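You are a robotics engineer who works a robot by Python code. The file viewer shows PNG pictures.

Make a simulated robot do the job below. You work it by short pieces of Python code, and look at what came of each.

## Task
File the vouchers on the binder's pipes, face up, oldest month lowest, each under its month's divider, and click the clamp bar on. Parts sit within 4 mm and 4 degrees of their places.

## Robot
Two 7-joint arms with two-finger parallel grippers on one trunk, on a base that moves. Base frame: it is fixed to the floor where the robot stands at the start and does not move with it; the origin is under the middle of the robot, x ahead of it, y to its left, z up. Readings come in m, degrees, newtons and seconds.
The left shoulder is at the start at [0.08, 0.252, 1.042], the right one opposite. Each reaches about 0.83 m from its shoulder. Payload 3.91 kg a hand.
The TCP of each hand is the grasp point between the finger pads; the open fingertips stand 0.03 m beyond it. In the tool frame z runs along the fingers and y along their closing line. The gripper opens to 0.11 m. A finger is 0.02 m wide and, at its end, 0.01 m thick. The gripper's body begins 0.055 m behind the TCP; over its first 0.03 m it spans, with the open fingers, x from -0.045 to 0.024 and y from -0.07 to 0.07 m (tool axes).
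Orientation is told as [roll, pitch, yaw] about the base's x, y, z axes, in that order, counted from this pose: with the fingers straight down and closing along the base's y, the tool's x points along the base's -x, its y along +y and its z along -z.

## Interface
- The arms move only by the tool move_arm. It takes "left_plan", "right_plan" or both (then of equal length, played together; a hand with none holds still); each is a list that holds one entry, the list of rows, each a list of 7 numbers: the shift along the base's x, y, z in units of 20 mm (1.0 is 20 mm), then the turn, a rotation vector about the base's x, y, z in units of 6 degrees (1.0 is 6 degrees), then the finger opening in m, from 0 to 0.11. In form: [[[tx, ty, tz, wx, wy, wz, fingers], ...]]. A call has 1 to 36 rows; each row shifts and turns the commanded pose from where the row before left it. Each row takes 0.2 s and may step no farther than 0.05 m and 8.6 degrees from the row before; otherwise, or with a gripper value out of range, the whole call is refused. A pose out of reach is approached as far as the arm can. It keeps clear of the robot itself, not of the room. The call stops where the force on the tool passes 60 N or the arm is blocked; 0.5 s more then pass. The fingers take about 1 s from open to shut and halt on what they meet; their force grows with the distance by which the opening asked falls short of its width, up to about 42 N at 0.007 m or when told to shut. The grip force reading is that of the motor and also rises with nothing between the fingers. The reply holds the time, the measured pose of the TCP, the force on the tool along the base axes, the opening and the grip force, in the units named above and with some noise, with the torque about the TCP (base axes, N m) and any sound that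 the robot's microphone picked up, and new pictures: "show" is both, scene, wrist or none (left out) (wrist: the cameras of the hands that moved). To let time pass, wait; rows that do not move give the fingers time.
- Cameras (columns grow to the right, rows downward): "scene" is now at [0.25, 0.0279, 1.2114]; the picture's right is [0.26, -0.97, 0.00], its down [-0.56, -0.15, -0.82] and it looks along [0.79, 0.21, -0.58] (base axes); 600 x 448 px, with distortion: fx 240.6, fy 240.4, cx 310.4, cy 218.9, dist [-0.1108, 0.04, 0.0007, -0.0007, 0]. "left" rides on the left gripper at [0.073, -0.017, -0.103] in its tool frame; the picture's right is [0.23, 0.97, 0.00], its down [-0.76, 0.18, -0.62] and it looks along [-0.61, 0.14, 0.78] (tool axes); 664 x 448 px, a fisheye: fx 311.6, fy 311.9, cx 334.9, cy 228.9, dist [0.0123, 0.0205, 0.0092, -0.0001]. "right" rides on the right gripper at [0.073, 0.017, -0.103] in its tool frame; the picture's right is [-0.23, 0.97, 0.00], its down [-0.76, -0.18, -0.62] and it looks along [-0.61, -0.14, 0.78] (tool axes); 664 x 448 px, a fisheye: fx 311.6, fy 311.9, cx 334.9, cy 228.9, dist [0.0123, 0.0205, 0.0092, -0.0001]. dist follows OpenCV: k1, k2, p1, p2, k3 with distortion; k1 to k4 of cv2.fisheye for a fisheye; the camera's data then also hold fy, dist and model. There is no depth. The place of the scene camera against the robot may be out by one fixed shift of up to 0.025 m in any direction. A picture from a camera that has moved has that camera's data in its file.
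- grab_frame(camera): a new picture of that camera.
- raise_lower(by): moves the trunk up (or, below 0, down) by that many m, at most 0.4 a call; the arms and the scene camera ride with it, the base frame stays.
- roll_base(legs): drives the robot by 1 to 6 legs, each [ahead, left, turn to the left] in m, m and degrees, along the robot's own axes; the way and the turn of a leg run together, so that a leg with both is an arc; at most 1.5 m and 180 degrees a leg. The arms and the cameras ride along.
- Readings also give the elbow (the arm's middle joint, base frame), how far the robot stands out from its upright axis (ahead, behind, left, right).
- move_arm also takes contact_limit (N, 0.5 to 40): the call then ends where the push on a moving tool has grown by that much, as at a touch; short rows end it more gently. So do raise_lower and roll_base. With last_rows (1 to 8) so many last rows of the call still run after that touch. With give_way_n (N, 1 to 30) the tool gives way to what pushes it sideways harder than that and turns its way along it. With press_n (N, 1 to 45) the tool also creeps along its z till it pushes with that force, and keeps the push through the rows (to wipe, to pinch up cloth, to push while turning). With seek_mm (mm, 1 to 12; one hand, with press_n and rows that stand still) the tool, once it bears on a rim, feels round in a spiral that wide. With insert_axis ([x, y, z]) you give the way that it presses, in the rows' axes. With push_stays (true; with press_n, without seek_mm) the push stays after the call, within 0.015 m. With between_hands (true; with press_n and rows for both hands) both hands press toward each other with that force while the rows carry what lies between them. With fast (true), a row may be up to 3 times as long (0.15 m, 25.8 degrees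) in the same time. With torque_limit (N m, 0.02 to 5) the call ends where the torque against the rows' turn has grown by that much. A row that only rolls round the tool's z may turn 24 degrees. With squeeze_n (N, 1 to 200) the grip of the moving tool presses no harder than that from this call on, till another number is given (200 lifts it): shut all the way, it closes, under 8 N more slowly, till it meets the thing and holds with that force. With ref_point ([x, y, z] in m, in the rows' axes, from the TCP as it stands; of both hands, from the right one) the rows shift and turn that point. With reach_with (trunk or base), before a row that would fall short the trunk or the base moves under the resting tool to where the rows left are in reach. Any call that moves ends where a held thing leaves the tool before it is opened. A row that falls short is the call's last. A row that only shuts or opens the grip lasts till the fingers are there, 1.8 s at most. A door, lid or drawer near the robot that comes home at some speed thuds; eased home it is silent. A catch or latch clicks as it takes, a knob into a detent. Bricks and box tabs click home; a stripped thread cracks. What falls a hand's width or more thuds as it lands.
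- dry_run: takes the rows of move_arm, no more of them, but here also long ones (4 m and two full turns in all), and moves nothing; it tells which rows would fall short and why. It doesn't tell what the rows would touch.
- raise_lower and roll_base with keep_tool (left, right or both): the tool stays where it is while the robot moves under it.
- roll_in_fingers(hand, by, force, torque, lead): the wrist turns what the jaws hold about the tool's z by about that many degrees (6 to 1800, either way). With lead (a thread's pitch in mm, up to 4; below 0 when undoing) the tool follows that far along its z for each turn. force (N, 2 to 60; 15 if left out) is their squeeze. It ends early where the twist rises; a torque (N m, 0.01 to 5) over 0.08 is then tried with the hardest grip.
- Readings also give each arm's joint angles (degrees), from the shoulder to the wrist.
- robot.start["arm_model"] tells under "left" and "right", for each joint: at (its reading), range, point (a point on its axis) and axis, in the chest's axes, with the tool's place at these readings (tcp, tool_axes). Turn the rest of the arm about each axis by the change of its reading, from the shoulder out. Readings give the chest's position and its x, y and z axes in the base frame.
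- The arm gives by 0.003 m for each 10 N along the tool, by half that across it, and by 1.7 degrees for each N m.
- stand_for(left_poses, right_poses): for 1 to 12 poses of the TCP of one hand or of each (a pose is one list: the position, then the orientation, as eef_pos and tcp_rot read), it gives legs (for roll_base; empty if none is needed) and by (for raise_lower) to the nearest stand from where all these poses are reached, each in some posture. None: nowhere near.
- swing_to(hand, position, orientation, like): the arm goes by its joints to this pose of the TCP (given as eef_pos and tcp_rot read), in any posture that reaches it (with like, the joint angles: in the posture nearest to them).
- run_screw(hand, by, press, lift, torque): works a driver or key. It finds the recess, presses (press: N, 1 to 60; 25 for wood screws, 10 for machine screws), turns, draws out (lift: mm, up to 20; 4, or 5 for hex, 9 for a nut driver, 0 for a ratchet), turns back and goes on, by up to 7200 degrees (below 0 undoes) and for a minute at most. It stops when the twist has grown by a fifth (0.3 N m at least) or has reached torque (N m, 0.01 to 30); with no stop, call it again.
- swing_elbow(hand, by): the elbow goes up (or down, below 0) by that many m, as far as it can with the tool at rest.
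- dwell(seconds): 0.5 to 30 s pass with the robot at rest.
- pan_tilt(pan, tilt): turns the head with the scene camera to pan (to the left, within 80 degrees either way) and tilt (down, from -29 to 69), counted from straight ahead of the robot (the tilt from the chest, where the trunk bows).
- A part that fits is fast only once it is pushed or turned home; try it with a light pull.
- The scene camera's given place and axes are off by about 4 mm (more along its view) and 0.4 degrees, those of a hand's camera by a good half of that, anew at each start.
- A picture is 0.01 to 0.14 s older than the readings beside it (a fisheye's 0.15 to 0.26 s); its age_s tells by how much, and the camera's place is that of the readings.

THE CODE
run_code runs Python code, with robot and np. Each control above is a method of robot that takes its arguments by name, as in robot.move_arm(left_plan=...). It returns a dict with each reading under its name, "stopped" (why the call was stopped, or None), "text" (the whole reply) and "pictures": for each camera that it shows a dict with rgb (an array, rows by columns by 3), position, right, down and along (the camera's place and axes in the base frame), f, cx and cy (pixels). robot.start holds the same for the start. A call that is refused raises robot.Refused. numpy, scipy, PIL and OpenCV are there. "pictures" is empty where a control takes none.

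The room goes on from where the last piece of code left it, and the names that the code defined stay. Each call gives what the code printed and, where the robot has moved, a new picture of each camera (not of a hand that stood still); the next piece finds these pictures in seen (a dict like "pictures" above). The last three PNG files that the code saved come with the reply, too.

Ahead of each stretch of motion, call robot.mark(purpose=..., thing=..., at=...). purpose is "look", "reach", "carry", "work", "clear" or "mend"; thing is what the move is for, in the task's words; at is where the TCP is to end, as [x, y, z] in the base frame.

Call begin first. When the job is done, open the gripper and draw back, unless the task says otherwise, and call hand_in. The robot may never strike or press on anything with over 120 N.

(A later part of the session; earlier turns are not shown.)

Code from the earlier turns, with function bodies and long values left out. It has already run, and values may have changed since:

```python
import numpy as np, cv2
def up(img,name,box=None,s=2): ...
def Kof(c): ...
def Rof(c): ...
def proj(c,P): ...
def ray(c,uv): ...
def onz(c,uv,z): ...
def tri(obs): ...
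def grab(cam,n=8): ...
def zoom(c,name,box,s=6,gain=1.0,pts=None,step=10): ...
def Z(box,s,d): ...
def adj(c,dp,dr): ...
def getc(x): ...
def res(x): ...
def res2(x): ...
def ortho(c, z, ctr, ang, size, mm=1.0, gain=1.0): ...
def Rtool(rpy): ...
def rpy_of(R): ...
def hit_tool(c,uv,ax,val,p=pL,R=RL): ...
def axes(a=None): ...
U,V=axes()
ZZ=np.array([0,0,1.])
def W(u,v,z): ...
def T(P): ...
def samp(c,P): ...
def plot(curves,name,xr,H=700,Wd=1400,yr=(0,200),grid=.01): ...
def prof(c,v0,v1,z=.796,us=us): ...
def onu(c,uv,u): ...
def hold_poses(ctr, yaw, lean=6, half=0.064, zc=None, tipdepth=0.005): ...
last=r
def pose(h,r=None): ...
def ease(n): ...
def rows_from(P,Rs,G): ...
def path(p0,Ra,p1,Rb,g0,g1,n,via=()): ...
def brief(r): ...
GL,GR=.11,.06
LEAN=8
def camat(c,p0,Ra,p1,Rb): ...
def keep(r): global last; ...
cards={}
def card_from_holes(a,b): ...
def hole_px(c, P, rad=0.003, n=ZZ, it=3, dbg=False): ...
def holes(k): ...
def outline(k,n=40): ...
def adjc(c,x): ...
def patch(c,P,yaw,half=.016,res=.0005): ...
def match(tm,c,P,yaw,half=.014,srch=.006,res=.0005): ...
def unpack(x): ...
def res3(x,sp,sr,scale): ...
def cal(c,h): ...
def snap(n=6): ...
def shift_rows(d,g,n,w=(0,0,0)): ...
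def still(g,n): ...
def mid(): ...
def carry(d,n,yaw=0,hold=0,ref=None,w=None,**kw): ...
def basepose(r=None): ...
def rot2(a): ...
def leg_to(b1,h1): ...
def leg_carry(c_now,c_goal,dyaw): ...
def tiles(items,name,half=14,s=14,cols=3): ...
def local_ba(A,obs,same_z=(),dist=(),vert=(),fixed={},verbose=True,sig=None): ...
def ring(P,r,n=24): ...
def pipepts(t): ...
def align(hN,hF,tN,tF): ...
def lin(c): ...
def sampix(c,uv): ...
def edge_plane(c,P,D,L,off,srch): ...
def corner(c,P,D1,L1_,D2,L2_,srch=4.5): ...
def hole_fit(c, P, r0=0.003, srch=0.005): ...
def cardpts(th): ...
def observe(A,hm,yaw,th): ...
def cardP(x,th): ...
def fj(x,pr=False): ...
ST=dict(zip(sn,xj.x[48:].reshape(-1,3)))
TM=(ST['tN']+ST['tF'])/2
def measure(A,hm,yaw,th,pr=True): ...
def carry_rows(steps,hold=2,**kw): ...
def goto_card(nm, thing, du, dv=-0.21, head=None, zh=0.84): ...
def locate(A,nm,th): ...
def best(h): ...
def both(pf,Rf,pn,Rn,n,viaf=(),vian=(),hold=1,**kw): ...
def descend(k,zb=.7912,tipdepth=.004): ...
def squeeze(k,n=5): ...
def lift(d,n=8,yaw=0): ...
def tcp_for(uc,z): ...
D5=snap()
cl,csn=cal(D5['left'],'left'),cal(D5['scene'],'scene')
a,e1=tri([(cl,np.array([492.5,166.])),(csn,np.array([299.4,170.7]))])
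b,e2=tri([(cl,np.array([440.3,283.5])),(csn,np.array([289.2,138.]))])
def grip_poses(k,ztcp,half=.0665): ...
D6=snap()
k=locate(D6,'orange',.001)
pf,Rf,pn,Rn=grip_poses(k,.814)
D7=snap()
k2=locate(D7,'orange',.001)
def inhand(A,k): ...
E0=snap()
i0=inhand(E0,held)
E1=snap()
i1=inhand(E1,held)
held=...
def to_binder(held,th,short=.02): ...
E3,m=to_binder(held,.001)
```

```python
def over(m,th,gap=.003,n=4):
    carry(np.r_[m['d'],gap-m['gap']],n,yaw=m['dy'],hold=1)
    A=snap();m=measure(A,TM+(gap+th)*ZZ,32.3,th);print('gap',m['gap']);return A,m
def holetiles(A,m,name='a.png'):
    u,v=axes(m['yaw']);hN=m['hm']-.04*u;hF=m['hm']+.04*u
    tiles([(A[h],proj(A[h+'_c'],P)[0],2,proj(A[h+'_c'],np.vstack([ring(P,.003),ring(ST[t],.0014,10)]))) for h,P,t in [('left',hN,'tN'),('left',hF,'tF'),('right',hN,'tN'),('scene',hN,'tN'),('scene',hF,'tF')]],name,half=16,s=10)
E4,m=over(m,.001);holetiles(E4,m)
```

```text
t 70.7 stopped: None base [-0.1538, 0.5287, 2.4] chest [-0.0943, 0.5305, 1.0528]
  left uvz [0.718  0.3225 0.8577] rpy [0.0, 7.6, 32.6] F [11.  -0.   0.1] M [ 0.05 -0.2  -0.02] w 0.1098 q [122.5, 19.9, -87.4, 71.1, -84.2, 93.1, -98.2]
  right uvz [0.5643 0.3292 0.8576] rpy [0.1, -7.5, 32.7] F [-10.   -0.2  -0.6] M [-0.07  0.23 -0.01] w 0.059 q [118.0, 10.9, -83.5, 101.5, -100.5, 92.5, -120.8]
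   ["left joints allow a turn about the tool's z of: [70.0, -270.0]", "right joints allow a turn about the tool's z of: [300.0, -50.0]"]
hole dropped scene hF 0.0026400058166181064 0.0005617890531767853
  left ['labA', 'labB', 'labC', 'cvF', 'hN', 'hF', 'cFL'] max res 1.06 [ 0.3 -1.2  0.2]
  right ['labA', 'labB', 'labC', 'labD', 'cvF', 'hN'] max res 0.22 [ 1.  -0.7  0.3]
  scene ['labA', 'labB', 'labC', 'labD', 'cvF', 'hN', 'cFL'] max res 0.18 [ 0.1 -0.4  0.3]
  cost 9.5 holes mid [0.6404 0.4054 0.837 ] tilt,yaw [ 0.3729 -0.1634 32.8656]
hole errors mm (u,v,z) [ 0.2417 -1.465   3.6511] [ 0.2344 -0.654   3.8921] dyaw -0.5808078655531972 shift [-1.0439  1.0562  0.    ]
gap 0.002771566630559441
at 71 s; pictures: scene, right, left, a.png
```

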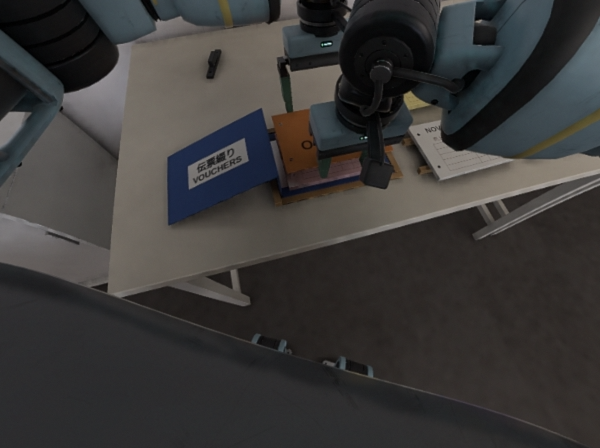

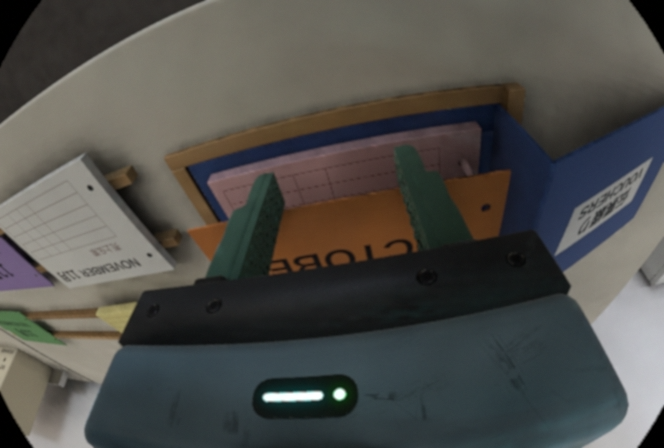

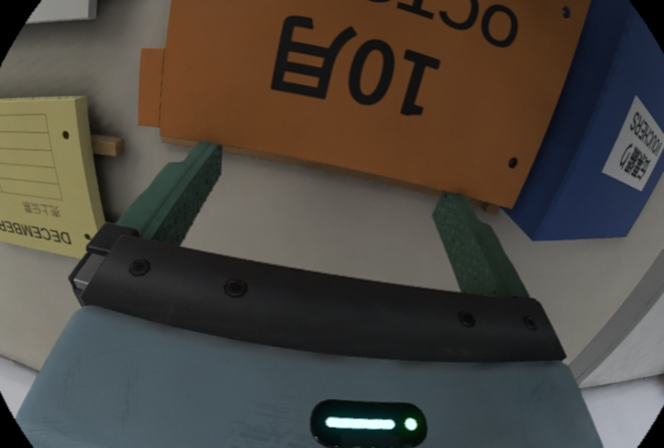

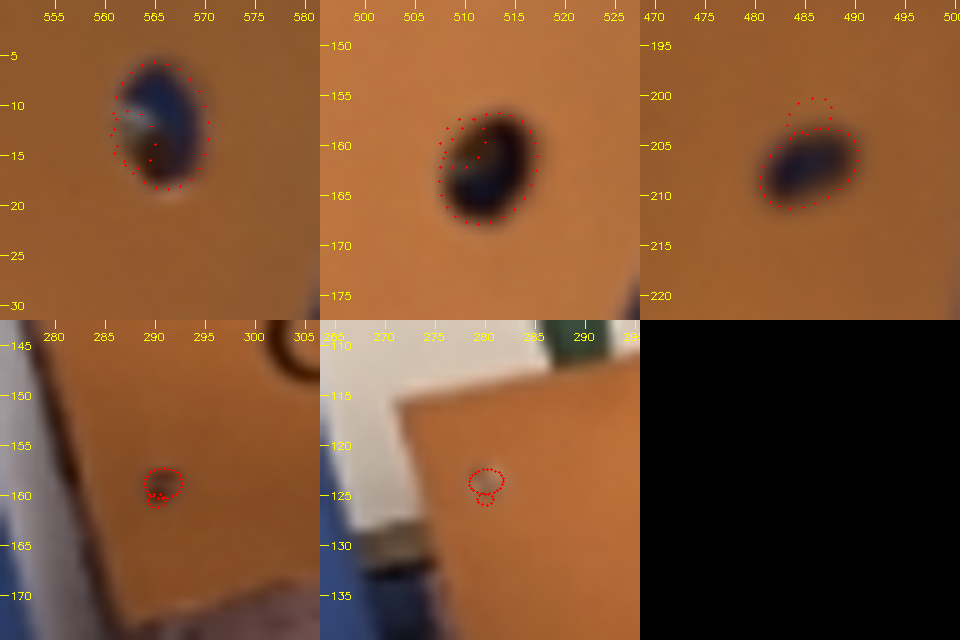

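```python
def thread(m,th,fy=.7,depth=.005):
    dy=m['dy']*fy;mm=(pose('left')[0]+pose('right')[0])/2;d=TM[:2]-(mm[:2]+rot2(dy)@(m['hm']-mm)[:2])
    n=int(round((m['gap']+depth-.0005)/.0014))
    carry_rows([[*d,-.0005,dy]]+[[0,0,-.0014,0]]*n,contact_limit=3)
    A=snap();hm=np.r_[TM[:2],m['hm'][2]-.0005-.0014*n];m2=measure(A,hm,32.3,th);m2['hm']=hm;m2['yaw']=32.3;holetiles(A,m2);return A,m2
E5,m=thread(m,.001)
```

```text
t 72.4 stopped: None base [-0.1538, 0.5287, 2.4] chest [-0.0943, 0.5303, 1.0528]
  left uvz [0.7176 0.3236 0.8521] rpy [-0.1, 7.4, 32.1] F [ 9.7 -0.3 -0.1] M [ 0.1  -0.2  -0.09] w 0.1098 q [121.8, 20.2, -87.5, 71.8, -84.7, 92.3, -98.4]
  right uvz [0.5651 0.3295 0.8508] rpy [0.0, -7.7, 32.2] F [-11.3  -0.5   0.6] M [-0.05  0.26  0.08] w 0.059 q [117.5, 10.8, -84.2, 101.8, -101.5, 92.1, -119.8]
   ["left joints allow a turn about the tool's z of: [70.0, -270.0]", "right joints allow a turn about the tool's z of: [300.0, -50.0]"]
  mean [ 9.6194 -0.657   0.25  ] [-9.775  -0.8286 -0.44  ]
hole dropped right hN 0.0018000000000000006 0.0
hole dropped scene hF 0.0029902081423197413 0.0005988236735604358
  left ['labA', 'labB', 'labC', 'cvF', 'hN', 'hF', 'cFL'] max res 0.41 [-1.  -0.7 -0.4]
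  right ['labA', 'labB', 'labC', 'labD', 'cvF'] max res 0.32 [-0.   1.1 -0.1]
  scene ['labA', 'labB', 'labC', 'labD', 'cvF', 'hN', 'cFL'] max res 0.32 [ 0.3 -0.2  0.3]
  cost 9.5 holes mid [0.6392 0.4063 0.8314] tilt,yaw [ 0.0429  1.0292 32.2494]
hole errors mm (u,v,z) [-0.988  -0.0733 -1.1785] [-1.0025 -0.1215 -2.6084] dyaw 0.03447912837116007 shift [1.0433 0.0987 0.    ]
at 72 s; pictures: scene, right, left, a.png
```

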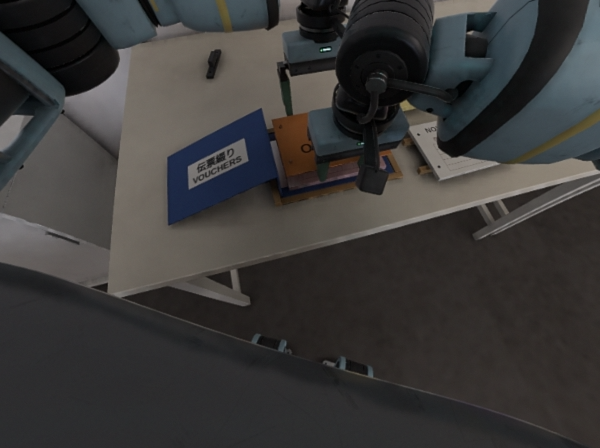

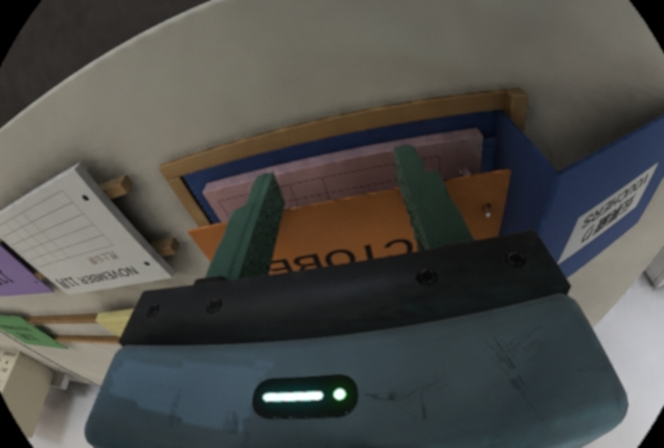

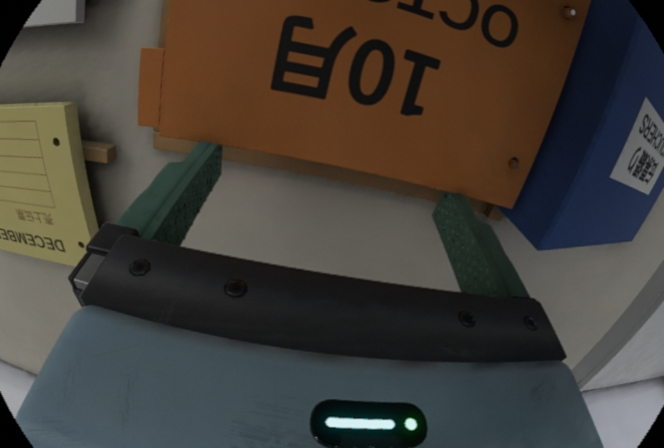

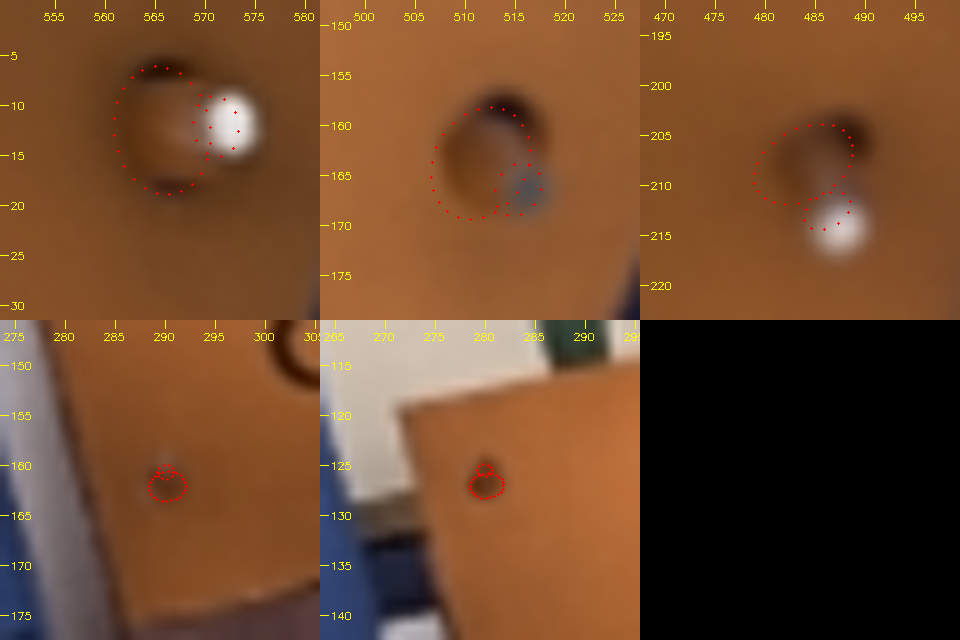

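```python
def lower_release(thing,ztop,lat=(0,0),n=6):
    z=(best('left')[0][2]+best('right')[0][2])/2;dz=ztop+.031-z
    if dz<-.001: carry(lat[0]*U+lat[1]*V+dz*ZZ,n,hold=1,contact_limit=4)
    if last['stopped']: return None
    robot.mark(purpose="clear",thing=thing,at=[float(x) for x in pose('left')[0]+.008*U])
    keep(robot.move_arm(left_plan=[shift_rows(.011*U,GL,5)],right_plan=[shift_rows(-.011*U,GR,5)]));brief(last)
    return snap()
def showstack(A,ztop):
    kk=dict(c=np.r_[(TM-.079*V)[:2],ztop],yaw=32.3)
    zoom(A['left'],'a.png',(0,0,664,330),2,1.8,pts=proj(cal(A['left'],'left'),outline(kk)),step=50)
    zoom(A['right'],'b.png',(120,80,570,300),3,2,pts=proj(cal(A['right'],'right'),outline(kk)),step=50)
E6=lower_release('October divider',.7925,lat=(.0003,-.0004))
if E6: showstack(E6,.7937)
```

```text
t 74.1 stopped: None base [-0.1538, 0.5287, 2.4] chest [-0.0943, 0.5304, 1.0528]
  left uvz [0.7177 0.3234 0.8251] rpy [-0.2, 7.4, 32.1] F [ 9.6  0.4 -0.9] M [ 0.05 -0.2  -0.11] w 0.1098 q [119.4, 20.0, -88.4, 71.2, -86.3, 90.0, -99.1]
  right uvz [0.5633 0.3294 0.8229] rpy [0.0, -7.7, 32.2] F [-9.2  0.1  0.1] M [-0.06  0.26  0.05] w 0.059 q [115.1, 10.9, -86.4, 101.4, -104.4, 89.8, -120.0]
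   ["left joints allow a turn about the tool's z of: [70.0, -270.0]", "right joints allow a turn about the tool's z of: [300.0, -50.0]"]
t 75.5 stopped: None base [-0.1538, 0.5287, 2.4] chest [-0.0943, 0.5304, 1.0528]
  left uvz [0.725  0.3229 0.8228] rpy [-0.3, 8.1, 32.1] F [-1.2  1.5 -0.1] M [0.04 0.04 0.04] w 0.1098 q [119.2, 19.3, -88.3, 68.5, -85.9, 90.2, -101.1]
  right uvz [0.5575 0.332  0.8232] rpy [0.1, -8.3, 31.8] F [-0.1  0.2 -0.3] M [ 0.   -0.01 -0.01] w 0.059 q [114.9, 11.8, -86.4, 103.7, -104.9, 89.8, -118.3]
   ["left joints allow a turn about the tool's z of: [70.0, -270.0]", "right joints allow a turn about the tool's z of: [300.0, -50.0]"]
at 76 s; pictures: scene, right, left, a.png, b.png
```

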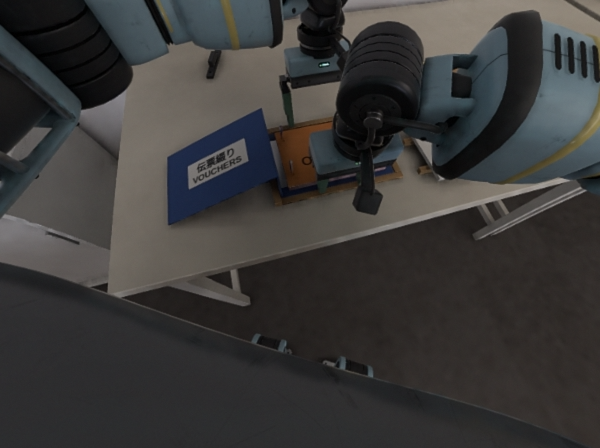

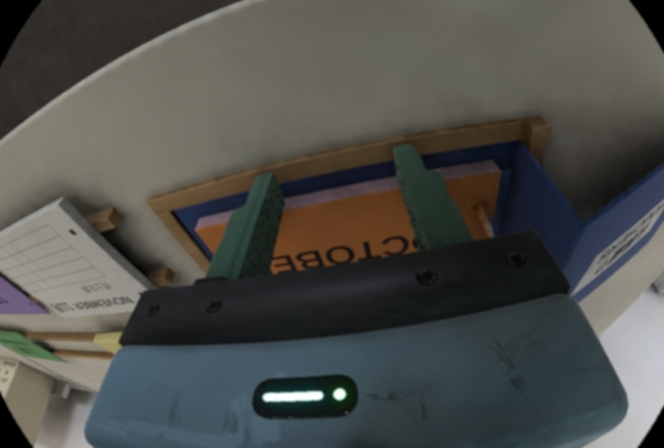

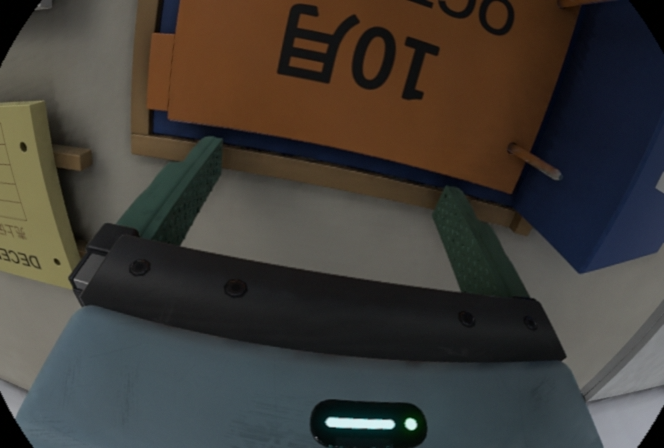

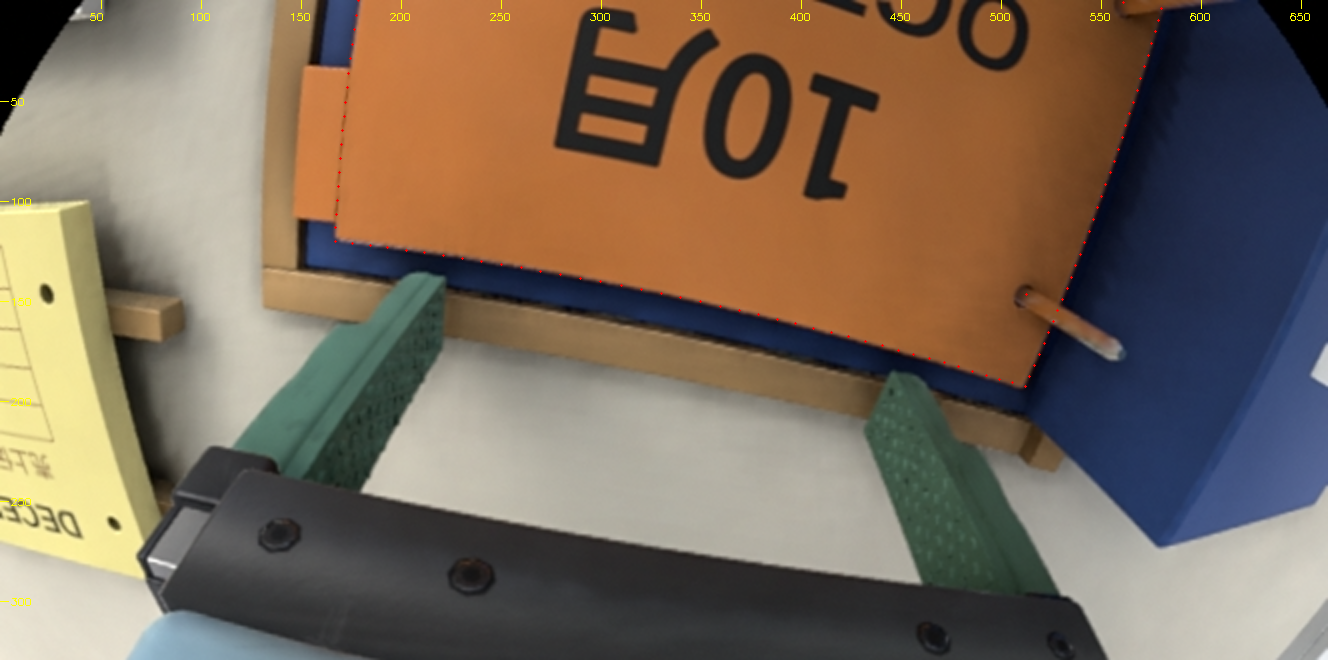

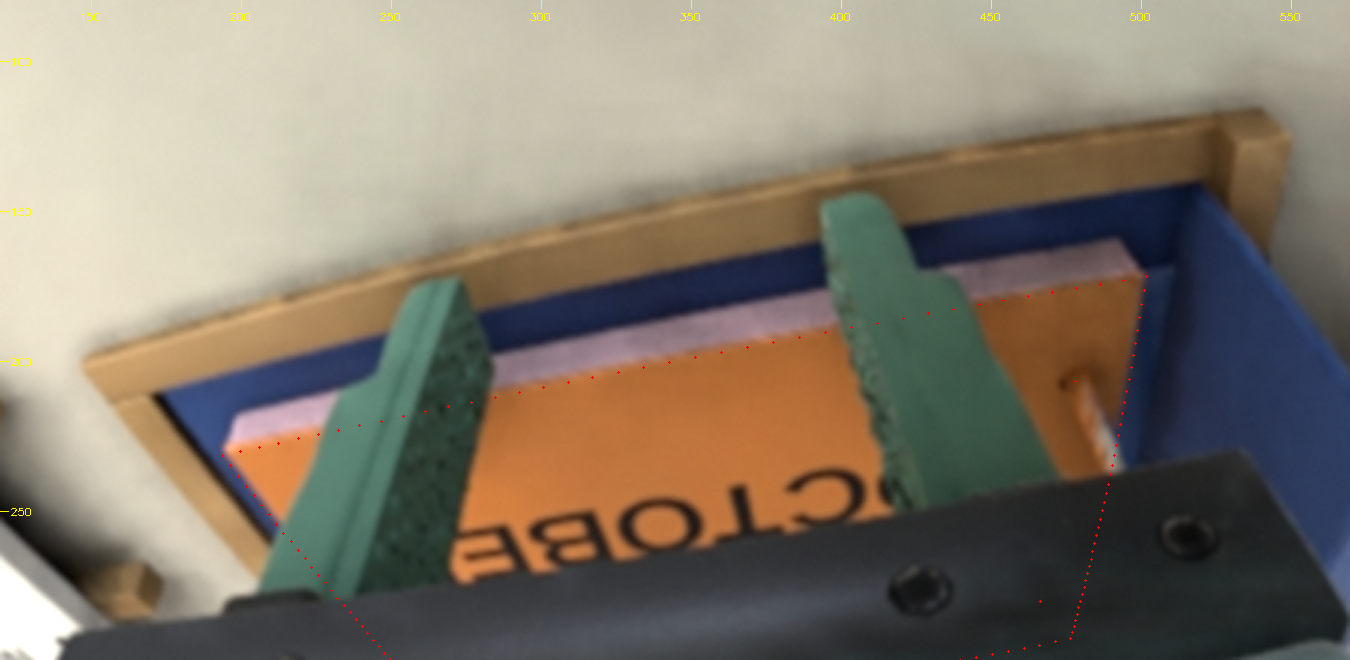

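```python
goto_card('white','November vouchers',.49,-.2)
F0=snap();k=locate(F0,'white',.008);cards['white']=k
def descend(k,z):
    u,v=axes(k['yaw']);pf,Rf,pn,Rn=grip_poses(k,z,.067)
    both(pf,Rf,pn,Rn,6,viaf=[pf+.005*u+.035*ZZ,pf+.004*u+.018*ZZ],vian=[pn-.005*u+.035*ZZ,pn-.004*u+.018*ZZ])
if not last['stopped']:
    descend(k,.8175);F1=snap();k2=locate(F1,'white',.008)
```

```text
t 77.0 stopped: None base [-0.1538, 0.5287, 2.4] chest [-0.0937, 0.5306, 1.0525]
  left uvz [0.713  0.2994 0.8634] rpy [0.3, 7.9, 31.3] F [-0.6  0.9  0.5] M [-0.    0.04  0.01] w 0.1098 q [122.7, 15.1, -86.7, 65.5, -84.2, 94.2, -100.4]
  right uvz [0.5409 0.3098 0.8626] rpy [-0.2, -7.9, 31.5] F [ 0.4  0.4 -0.2] M [0.01 0.04 0.01] w 0.059 q [118.2, 15.8, -82.9, 108.1, -100.2, 93.4, -117.9]
   ["left joints allow a turn about the tool's z of: [70.0, -270.0]", "right joints allow a turn about the tool's z of: [290.0, -50.0]"]
  aim [0.7125 0.299  0.8634] [0.5419 0.3101 0.8634] got [0.7138 0.2994 0.8635] [0.5408 0.3102 0.8625]
t 80.0 stopped: None base [-0.0523, 0.2742, 5.3] chest [0.008, 0.2802, 1.0532]
  left uvz [0.6765 0.0629 0.8631] rpy [0.2, 7.9, 34.5] F [ 0.6 -0.5  0.5] M [ 0.01 -0.01  0.02] w 0.1098 q [122.7, 15.1, -86.7, 65.4, -84.2, 94.2, -100.4]
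  right uvz [0.5054 0.0641 0.8618] rpy [-0.1, -7.9, 34.6] F [0.5 0.  0.6] M [-0.02  0.01  0.01] w 0.059 q [118.2, 15.9, -82.9, 108.1, -100.2, 93.4, -117.9]
base [0.1   0.261 0.   ] 5.560653778768358 aim [0.1014 0.2667 0.    ] 5.37626942648599
  left ['hF', 'cFL', 'cFR'] max res 0.11 [ 0.2 -1.3 -0.3]
  right ['hN'] max res 0.02 [0.2 0.4 0.4]
  scene ['hN', 'hF'] max res 0.13 [-0.4  0.5 -0.1]
white was [0.5914 0.0667 0.7997] 34.17626942648599 now [0.5913 0.0672 0.799 ] 34.22215008919844 cost 1.6212514225322066
t 81.6 stopped: None base [-0.0521, 0.274, 5.3] chest [0.0084, 0.2796, 1.0525]
  left uvz [0.6723 0.0648 0.8167] rpy [0.2, 7.9, 34.5] F [0.3 1.2 0.7] M [-0.02 -0.02 -0.03] w 0.1098 q [118.6, 15.8, -88.3, 67.0, -86.6, 90.2, -100.1]
  right uvz [0.5096 0.0676 0.818 ] rpy [-0.2, -7.9, 33.9] F [ 0.2 -0.7  1. ] M [0.01 0.   0.02] w 0.059 q [114.4, 15.0, -86.5, 106.3, -105.1, 90.0, -117.9]
   ["left joints allow a turn about the tool's z of: [70.0, -270.0]", "right joints allow a turn about the tool's z of: [300.0, -50.0]"]
  aim [0.6719 0.066  0.8175] [0.5107 0.0683 0.8175] got [0.6725 0.0648 0.8168] [0.5101 0.0678 0.8179]
  left ['hF', 'cFL'] max res 0.04 [-0.   0.1  0. ]
  right ['hN'] max res 0.00 [ 0.1 -0.1 -0. ]
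  scene ['hN', 'hF'] max res 0.03 [-0.1 -0.1 -0. ]
white was [0.5913 0.0672 0.799 ] 34.22215008919844 now [0.5914 0.0658 0.799 ] 34.104946809883174 cost 0.08909258703395984
at 82 s; pictures: scene, right, left
```

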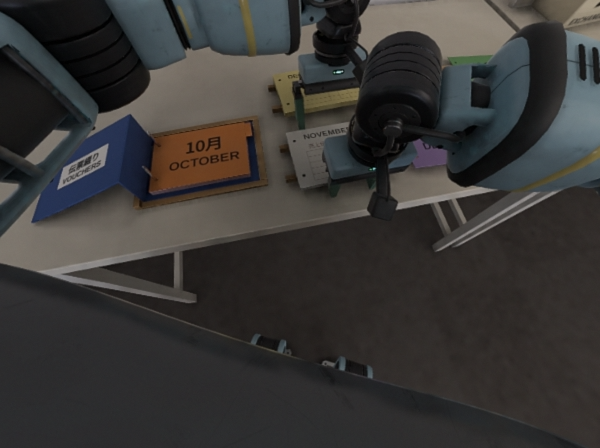

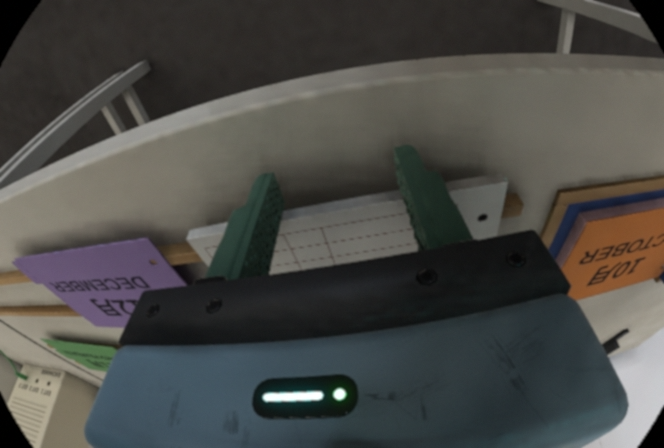

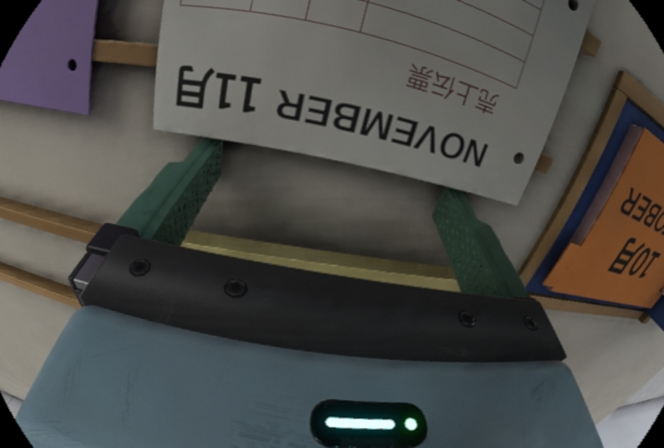

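```python
def pick(k2,th,thing,zend):
    squeeze(k2)
    A=snap();cards['held']=k2;held=locate(A,'held',th);i0=inhand(A,held)
    robot.mark(purpose="carry",thing=thing,at=[float(x) for x in W(.718,.324,zend)])
    carry([0,0,.052],8,hold=1);held['c']=held['c']+.052*ZZ;A=snap();di=inhand(A,held)-i0;print('slip px',di)
    cards['held']=held;held=locate(A,'held',th)
    return held,(not last['stopped']) and np.abs(di).max()<2 and T(np.array(last['left_contact_force']))[0]>7
held,ok=pick(k2,.007,'November vouchers',.825);print(ok)
if ok: F2,m=to_binder(held,.007,short=.045)
```

```text
gaps 0.003306507270268766 0.0034475444384393095
t 82.4 stopped: None base [-0.0521, 0.274, 5.3] chest [0.0084, 0.2797, 1.0525]
  left uvz [0.6689 0.0657 0.8182] rpy [0.2, 7.9, 34.5] F [-0.3 -0.8  0.6] M [-0.01 -0.    0.02] w 0.1098 q [118.7, 16.0, -88.2, 67.9, -86.6, 90.2, -99.4]
  right uvz [0.5137 0.0675 0.8181] rpy [-0.2, -7.8, 34.0] F [-0.2  1.   0.7] M [ 0.01 -0.02  0.  ] w 0.059 q [114.4, 14.7, -86.5, 105.5, -105.1, 89.9, -118.4]
   ["left joints allow a turn about the tool's z of: [70.0, -270.0]", "right joints allow a turn about the tool's z of: [300.0, -50.0]"]
t 83.6 stopped: None base [-0.0521, 0.2739, 5.3] chest [0.0085, 0.2796, 1.0525]
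  left uvz [0.6685 0.0678 0.8183] rpy [0.0, 7.2, 34.6] F [10.   0.3 -0.5] M [-0.01 -0.26 -0.06] w 0.1098 q [118.8, 16.5, -88.3, 69.0, -87.2, 89.9, -98.5]
  right uvz [0.514  0.0672 0.8179] rpy [-0.1, -7.1, 34.5] F [-10.6   0.2  -0.1] M [0.03 0.25 0.16] w 0.059 q [114.4, 14.4, -86.4, 104.6, -104.4, 90.1, -119.4]
   ["left joints allow a turn about the tool's z of: [70.0, -270.0]", "right joints allow a turn about the tool's z of: [300.0, -50.0]"]
  left ['hN', 'hF', 'cFL', 'cFR'] max res 0.21 [-0.5 -0.3 -0.7]
  right ['hN'] max res 0.02 [0.1 0.4 0.5]
  scene ['hN', 'hF'] max res 0.12 [ 0.3 -0.1  0.1]
held was [0.5914 0.0658 0.799 ] 34.104946809883174 now [0.5915 0.0665 0.7999] 34.47631594126084 cost 2.254493429567664
t 85.6 stopped: None base [-0.0521, 0.274, 5.3] chest [0.0085, 0.2797, 1.0525]
  left uvz [0.6696 0.0666 0.8698] rpy [0.2, 7.2, 34.6] F [10.6 -1.1 -1.2] M [-0.09 -0.27 -0.04] w 0.1098 q [123.0, 16.5, -86.1, 69.3, -84.7, 94.5, -97.7]
  right uvz [0.5144 0.0678 0.8689] rpy [-0.2, -7.1, 34.5] F [-9.9  0.1 -0.6] M [0.08 0.27 0.16] w 0.059 q [118.9, 14.0, -82.3, 104.9, -98.9, 94.2, -119.1]
   ["left joints allow a turn about the tool's z of: [70.0, -270.0]", "right joints allow a turn about the tool's z of: [290.0, -50.0]"]
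slip px [ 0.1158 -0.0445  0.1702  0.1679]
  left ['hN', 'hF', 'cFL'] max res 0.09 [0.1 0.3 0.4]
  right ['hN'] max res 0.03 [ 0.6 -0.5 -0.2]
  scene ['hN', 'hF'] max res 0.26 [-0.8  0.2 -0.1]
held was [0.5915 0.0665 0.8519] 34.47631594126084 now [0.5909 0.0676 0.8509] 34.68879634659537 cost 1.980214864195926
True
base goal (u,v) [0.1579 0.4953] heading 3.1718574321729873
t 94.5 stopped: None base [-0.1327, 0.5041, 3.0] chest [-0.0673, 0.5082, 1.0536]
  left uvz [0.7179 0.2772 0.8707] rpy [0.0, 7.1, 32.1] F [10.4 -1.6 -0.6] M [-0.09 -0.3  -0.1 ] w 0.1098 q [123.0, 16.5, -86.1, 69.3, -84.7, 94.6, -97.7]
  right uvz [0.5633 0.2834 0.8687] rpy [-0.2, -7.1, 32.0] F [-9.4  1.  -0.7] M [0.05 0.3  0.17] w 0.059 q [118.9, 14.0, -82.3, 104.9, -98.9, 94.2, -119.1]
expected [0.641  0.3617 0.8509] 32.20055355573648
  left ['labB', 'labC', 'cvF', 'hN', 'hF', 'cFL'] max res 0.19 [-0.4 -0.4 -0.4]
  right ['labA', 'labB', 'labC', 'cvF', 'hN'] max res 0.51 [ 0.8 -0.4  0.3]
  scene ['labA', 'labB', 'labC', 'labD', 'cvF', 'hN', 'hF'] max res 0.26 [ 0.2 -0.2 -0.1]
  cost 5.1 holes mid [0.64   0.3587 0.8512] tilt,yaw [-0.0232 -0.047  32.0005]
hole errors mm (u,v,z) [ -0.1462 -47.5019  17.8869] [ -0.1483 -47.8982  17.9595] dyaw 0.2837820624884557 shift [ 0.5356 47.7037  0.    ]
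{'hm': array([0.3504, 0.6446, 0.8512]), 'yaw': np.float64(32.000495709526376), 'd': array([-0.025 ,  0.0407]), 'dy': np.float64(0.2837820624884557), 'tilt': array([-0.0232, -0.047 ]), 'gap': np.float64(0.010923185566448557)}
at 95 s; pictures: scene, right, left
```

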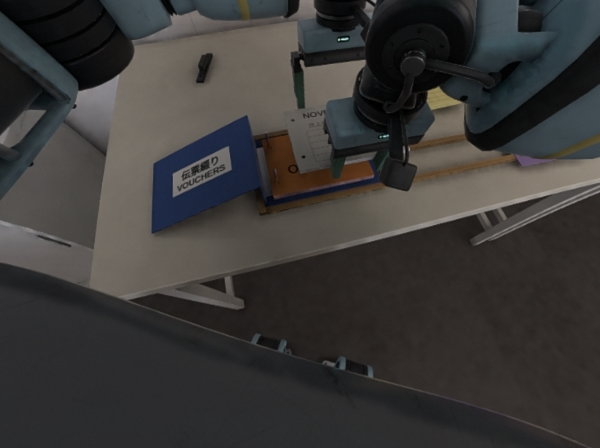

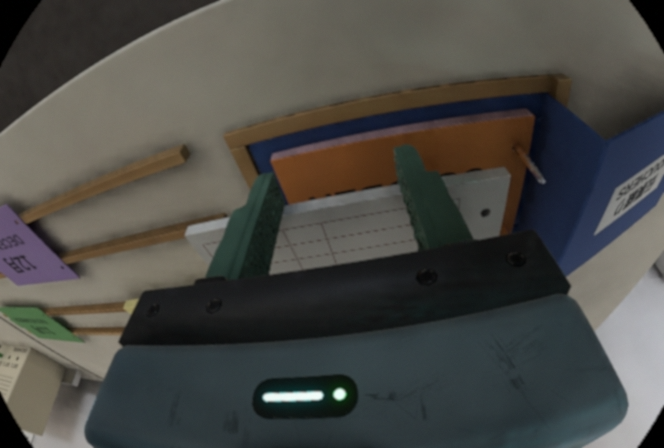

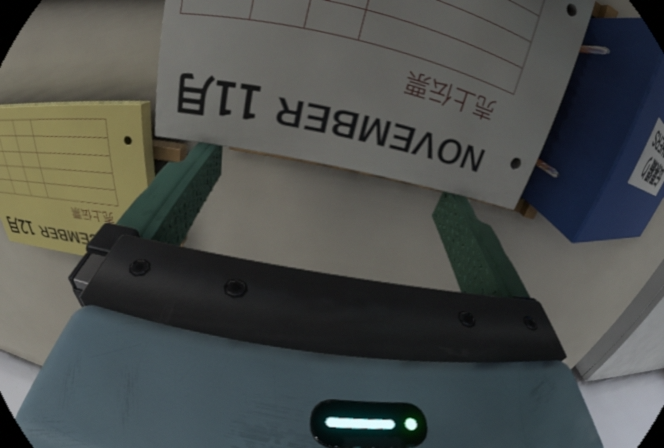

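```python
tiles([(F2[h],proj(F2[h+'_c'],ST[k])[0],2,proj(F2[h+'_c'],pipepts(ST[k]))) for h,k in [('left','tN'),('left','tF'),('right','tN'),('scene','tN'),('scene','tF')]],'b.png')
m['gap']-=.001
F3,m=over(m,.008,gap=.0035,n=8)
```

```text
t 96.8 stopped: None base [-0.1328, 0.5041, 3.0] chest [-0.0675, 0.5079, 1.0536]
  left uvz [0.7188 0.3246 0.8645] rpy [0.2, 7.2, 32.3] F [ 9.  -1.4 -1.2] M [-0.   -0.27  0.03] w 0.1098 q [121.9, 25.4, -85.8, 80.5, -84.8, 94.2, -95.3]
  right uvz [0.5635 0.3311 0.8636] rpy [0.0, -7.3, 32.2] F [-10.1   1.2  -0.4] M [-0.    0.26  0.07] w 0.059 q [118.4, 7.3, -83.3, 103.3, -100.2, 94.0, -114.3]
   ["left joints allow a turn about the tool's z of: [70.0, -270.0]", "right joints allow a turn about the tool's z of: [290.0, -50.0]"]
  left ['labA', 'labB', 'labC', 'cvF', 'hN', 'hF', 'cFL', 'cFR'] max res 0.47 [-0.2 -1.1 -0.1]
  right ['labA', 'labB', 'labC', 'labD', 'cvF', 'hN'] max res 0.21 [-0.3  0.1  0.9]
  scene ['labA', 'labB', 'labC', 'labD', 'cvF', 'hN', 'hF'] max res 0.19 [-0.5 -0.4  0.4]
  cost 5.8 holes mid [0.6397 0.4067 0.8452] tilt,yaw [ 0.2987  0.0098 32.196 ]
hole errors mm (u,v,z) [-0.4743  0.3172 11.9665] [-0.4759  0.194  11.9596] dyaw 0.0882309506707486 shift [ 0.5965 -0.2533  0.    ]
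gap 0.003963005414514442
at 97 s; pictures: scene, right, left, b.png
```

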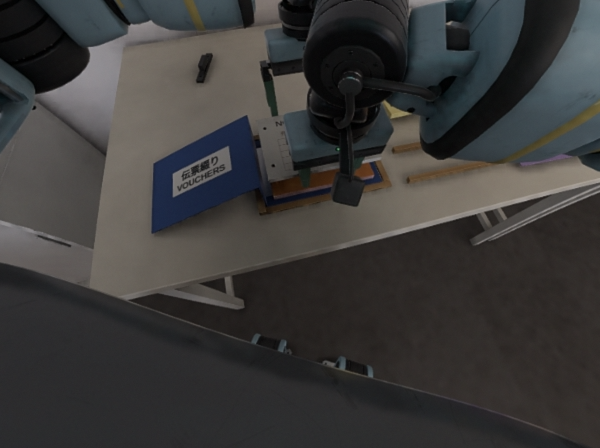

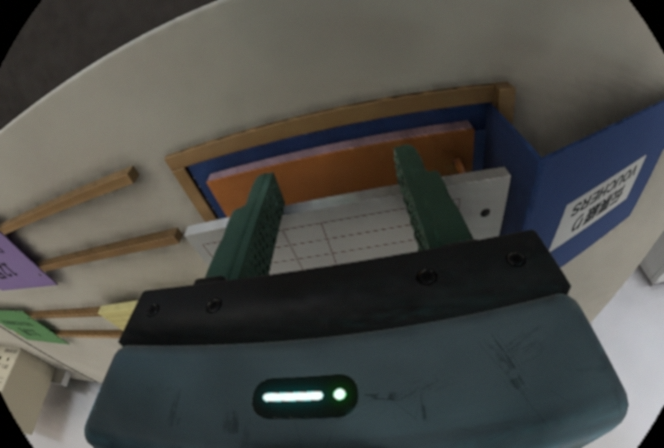

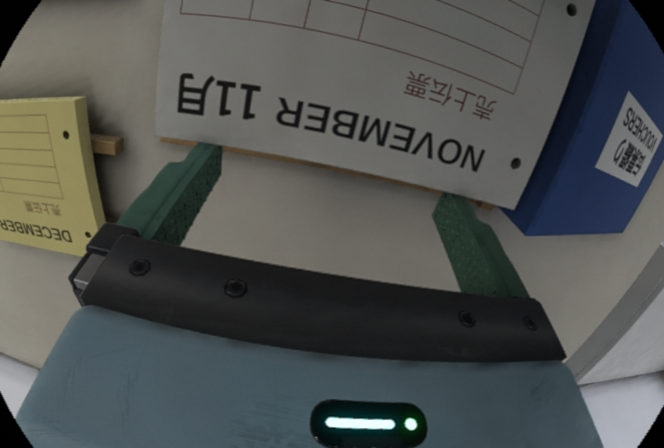

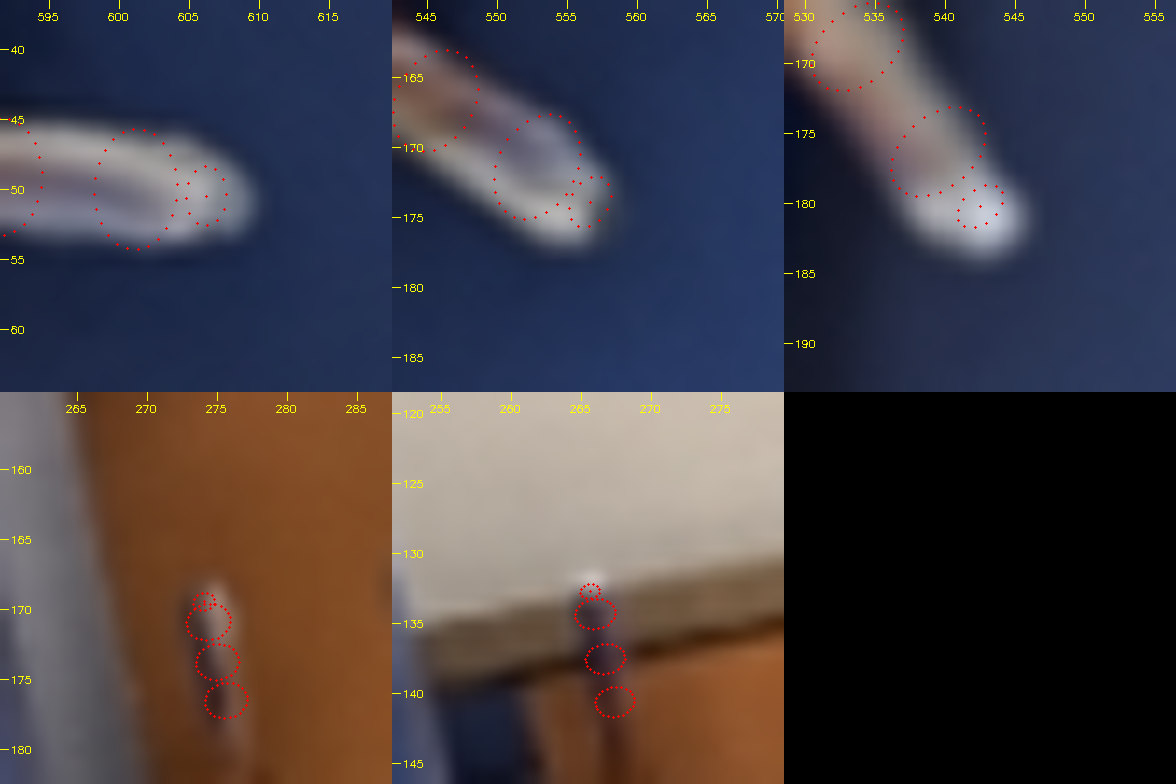

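```python
for k_ in ('tN','tF'): ST[k_]=ST[k_]-.0003*V+.0005*ZZ
TM=(ST['tN']+ST['tF'])/2
F4,m=thread(m,.008,depth=.008)
```

```text
t 99.2 stopped: None base [-0.1328, 0.5041, 3.0] chest [-0.0675, 0.5079, 1.0536]
  left uvz [0.7192 0.324  0.8532] rpy [0.2, 7.2, 32.3] F [10.1 -2.4 -0.7] M [ 0.03 -0.25  0.03] w 0.1098 q [120.9, 25.3, -86.2, 80.2, -85.6, 93.3, -95.7]
  right uvz [0.5653 0.3309 0.8503] rpy [0.0, -7.3, 32.2] F [-9.8  2.  -1. ] M [-0.03  0.27  0.07] w 0.059 q [117.4, 7.4, -84.4, 103.1, -101.5, 93.0, -114.5]
   ["left joints allow a turn about the tool's z of: [70.0, -270.0]", "right joints allow a turn about the tool's z of: [290.0, -50.0]"]
  mean [ 9.7379 -1.0507 -0.97  ] [-9.1267  0.5949 -1.02  ]
hole dropped scene hF 0.002669658017883475 0.0005001010254535682
  left ['labA', 'labB', 'labC', 'cvF', 'hN', 'hF', 'cFL', 'cFR'] max res 0.48 [-0.1 -1.1 -0.1]
  right ['labA', 'labB', 'labC', 'labD', 'cvF', 'hN'] max res 0.58 [-0.3 -0.2  0.2]
  scene ['labA', 'labB', 'labC', 'labD', 'cvF', 'hN'] max res 0.20 [-0.3 -0.5  0.1]
  cost 10.1 holes mid [0.6405 0.4057 0.8339] tilt,yaw [ 0.1061 -0.7543 32.0692]
hole errors mm (u,v,z) [ 0.2844 -0.2323 -0.3804] [ 0.2757 -0.5336  0.6793] dyaw 0.21577674080823783 shift [0.0148 0.3901 0.    ]
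at 99 s; pictures: scene, right, left, a.png
```

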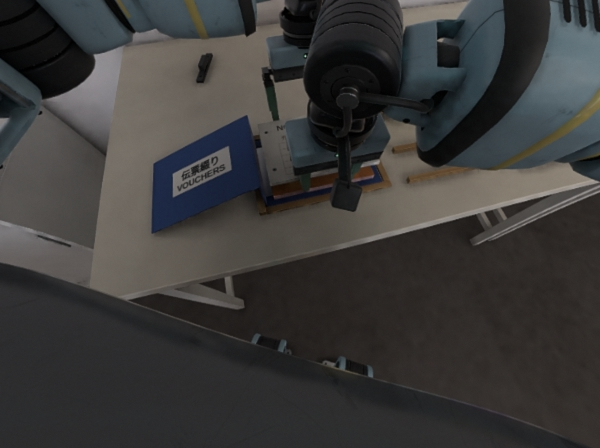

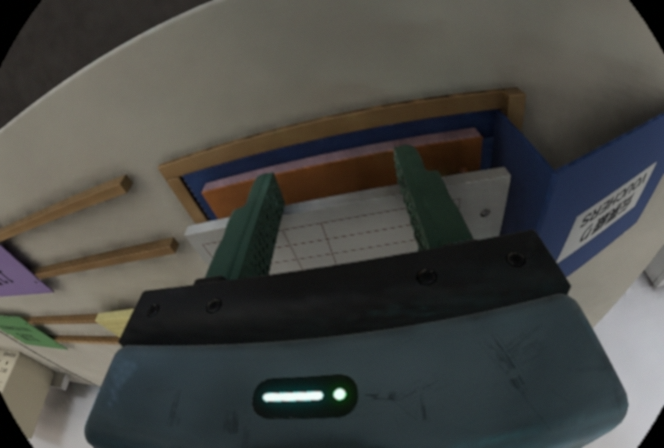

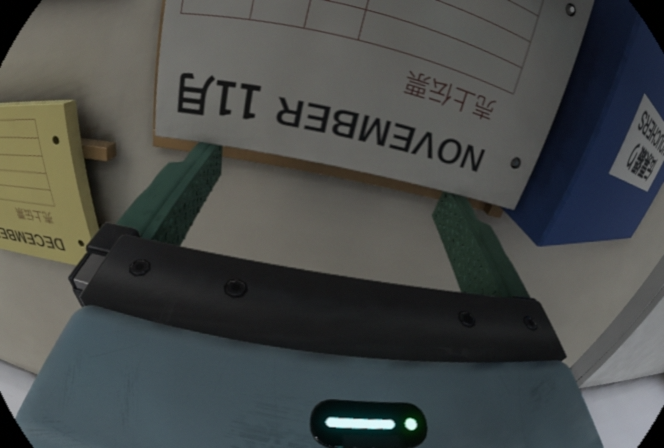

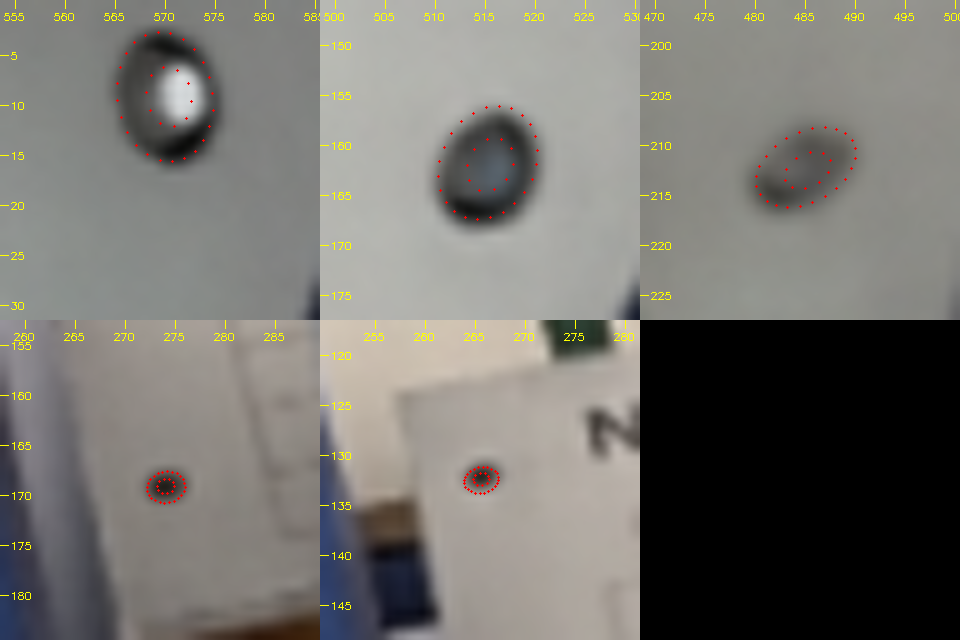

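```python
F5=lower_release('November vouchers',.7937)
if F5: showstack(F5,.8012)
```

```text
t 100.9 stopped: None base [-0.1328, 0.5041, 3.0] chest [-0.0675, 0.5079, 1.0536]
  left uvz [0.7186 0.3241 0.8257] rpy [0.2, 7.2, 32.2] F [10.3 -1.6 -0.6] M [-0.04 -0.21 -0.01] w 0.1098 q [118.5, 25.2, -87.2, 80.0, -87.4, 90.9, -96.2]
  right uvz [0.5636 0.3309 0.8241] rpy [0.0, -7.4, 32.1] F [-9.4  1.1 -0.9] M [0.04 0.25 0.07] w 0.059 q [115.1, 7.6, -86.7, 103.0, -104.3, 90.9, -114.5]
   ["left joints allow a turn about the tool's z of: [70.0, -270.0]", "right joints allow a turn about the tool's z of: [300.0, -60.0]"]
t 102.3 stopped: None base [-0.1328, 0.5041, 3.0] chest [-0.0676, 0.5079, 1.0536]
  left uvz [0.7259 0.3228 0.8238] rpy [0.2, 7.8, 31.9] F [0.  0.2 0.3] M [-0.04 -0.01 -0.04] w 0.1098 q [118.4, 24.6, -86.9, 77.3, -86.9, 91.3, -98.5]
  right uvz [0.5584 0.3305 0.8251] rpy [0.1, -8.1, 31.9] F [-0.6 -1.3  0.5] M [-0.04  0.    0.02] w 0.0594 q [115.0, 8.5, -86.8, 105.2, -105.0, 90.8, -113.0]
   ["left joints allow a turn about the tool's z of: [70.0, -270.0]", "right joints allow a turn about the tool's z of: [290.0, -60.0]"]
at 102 s; pictures: scene, right, left, a.png, b.png
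```

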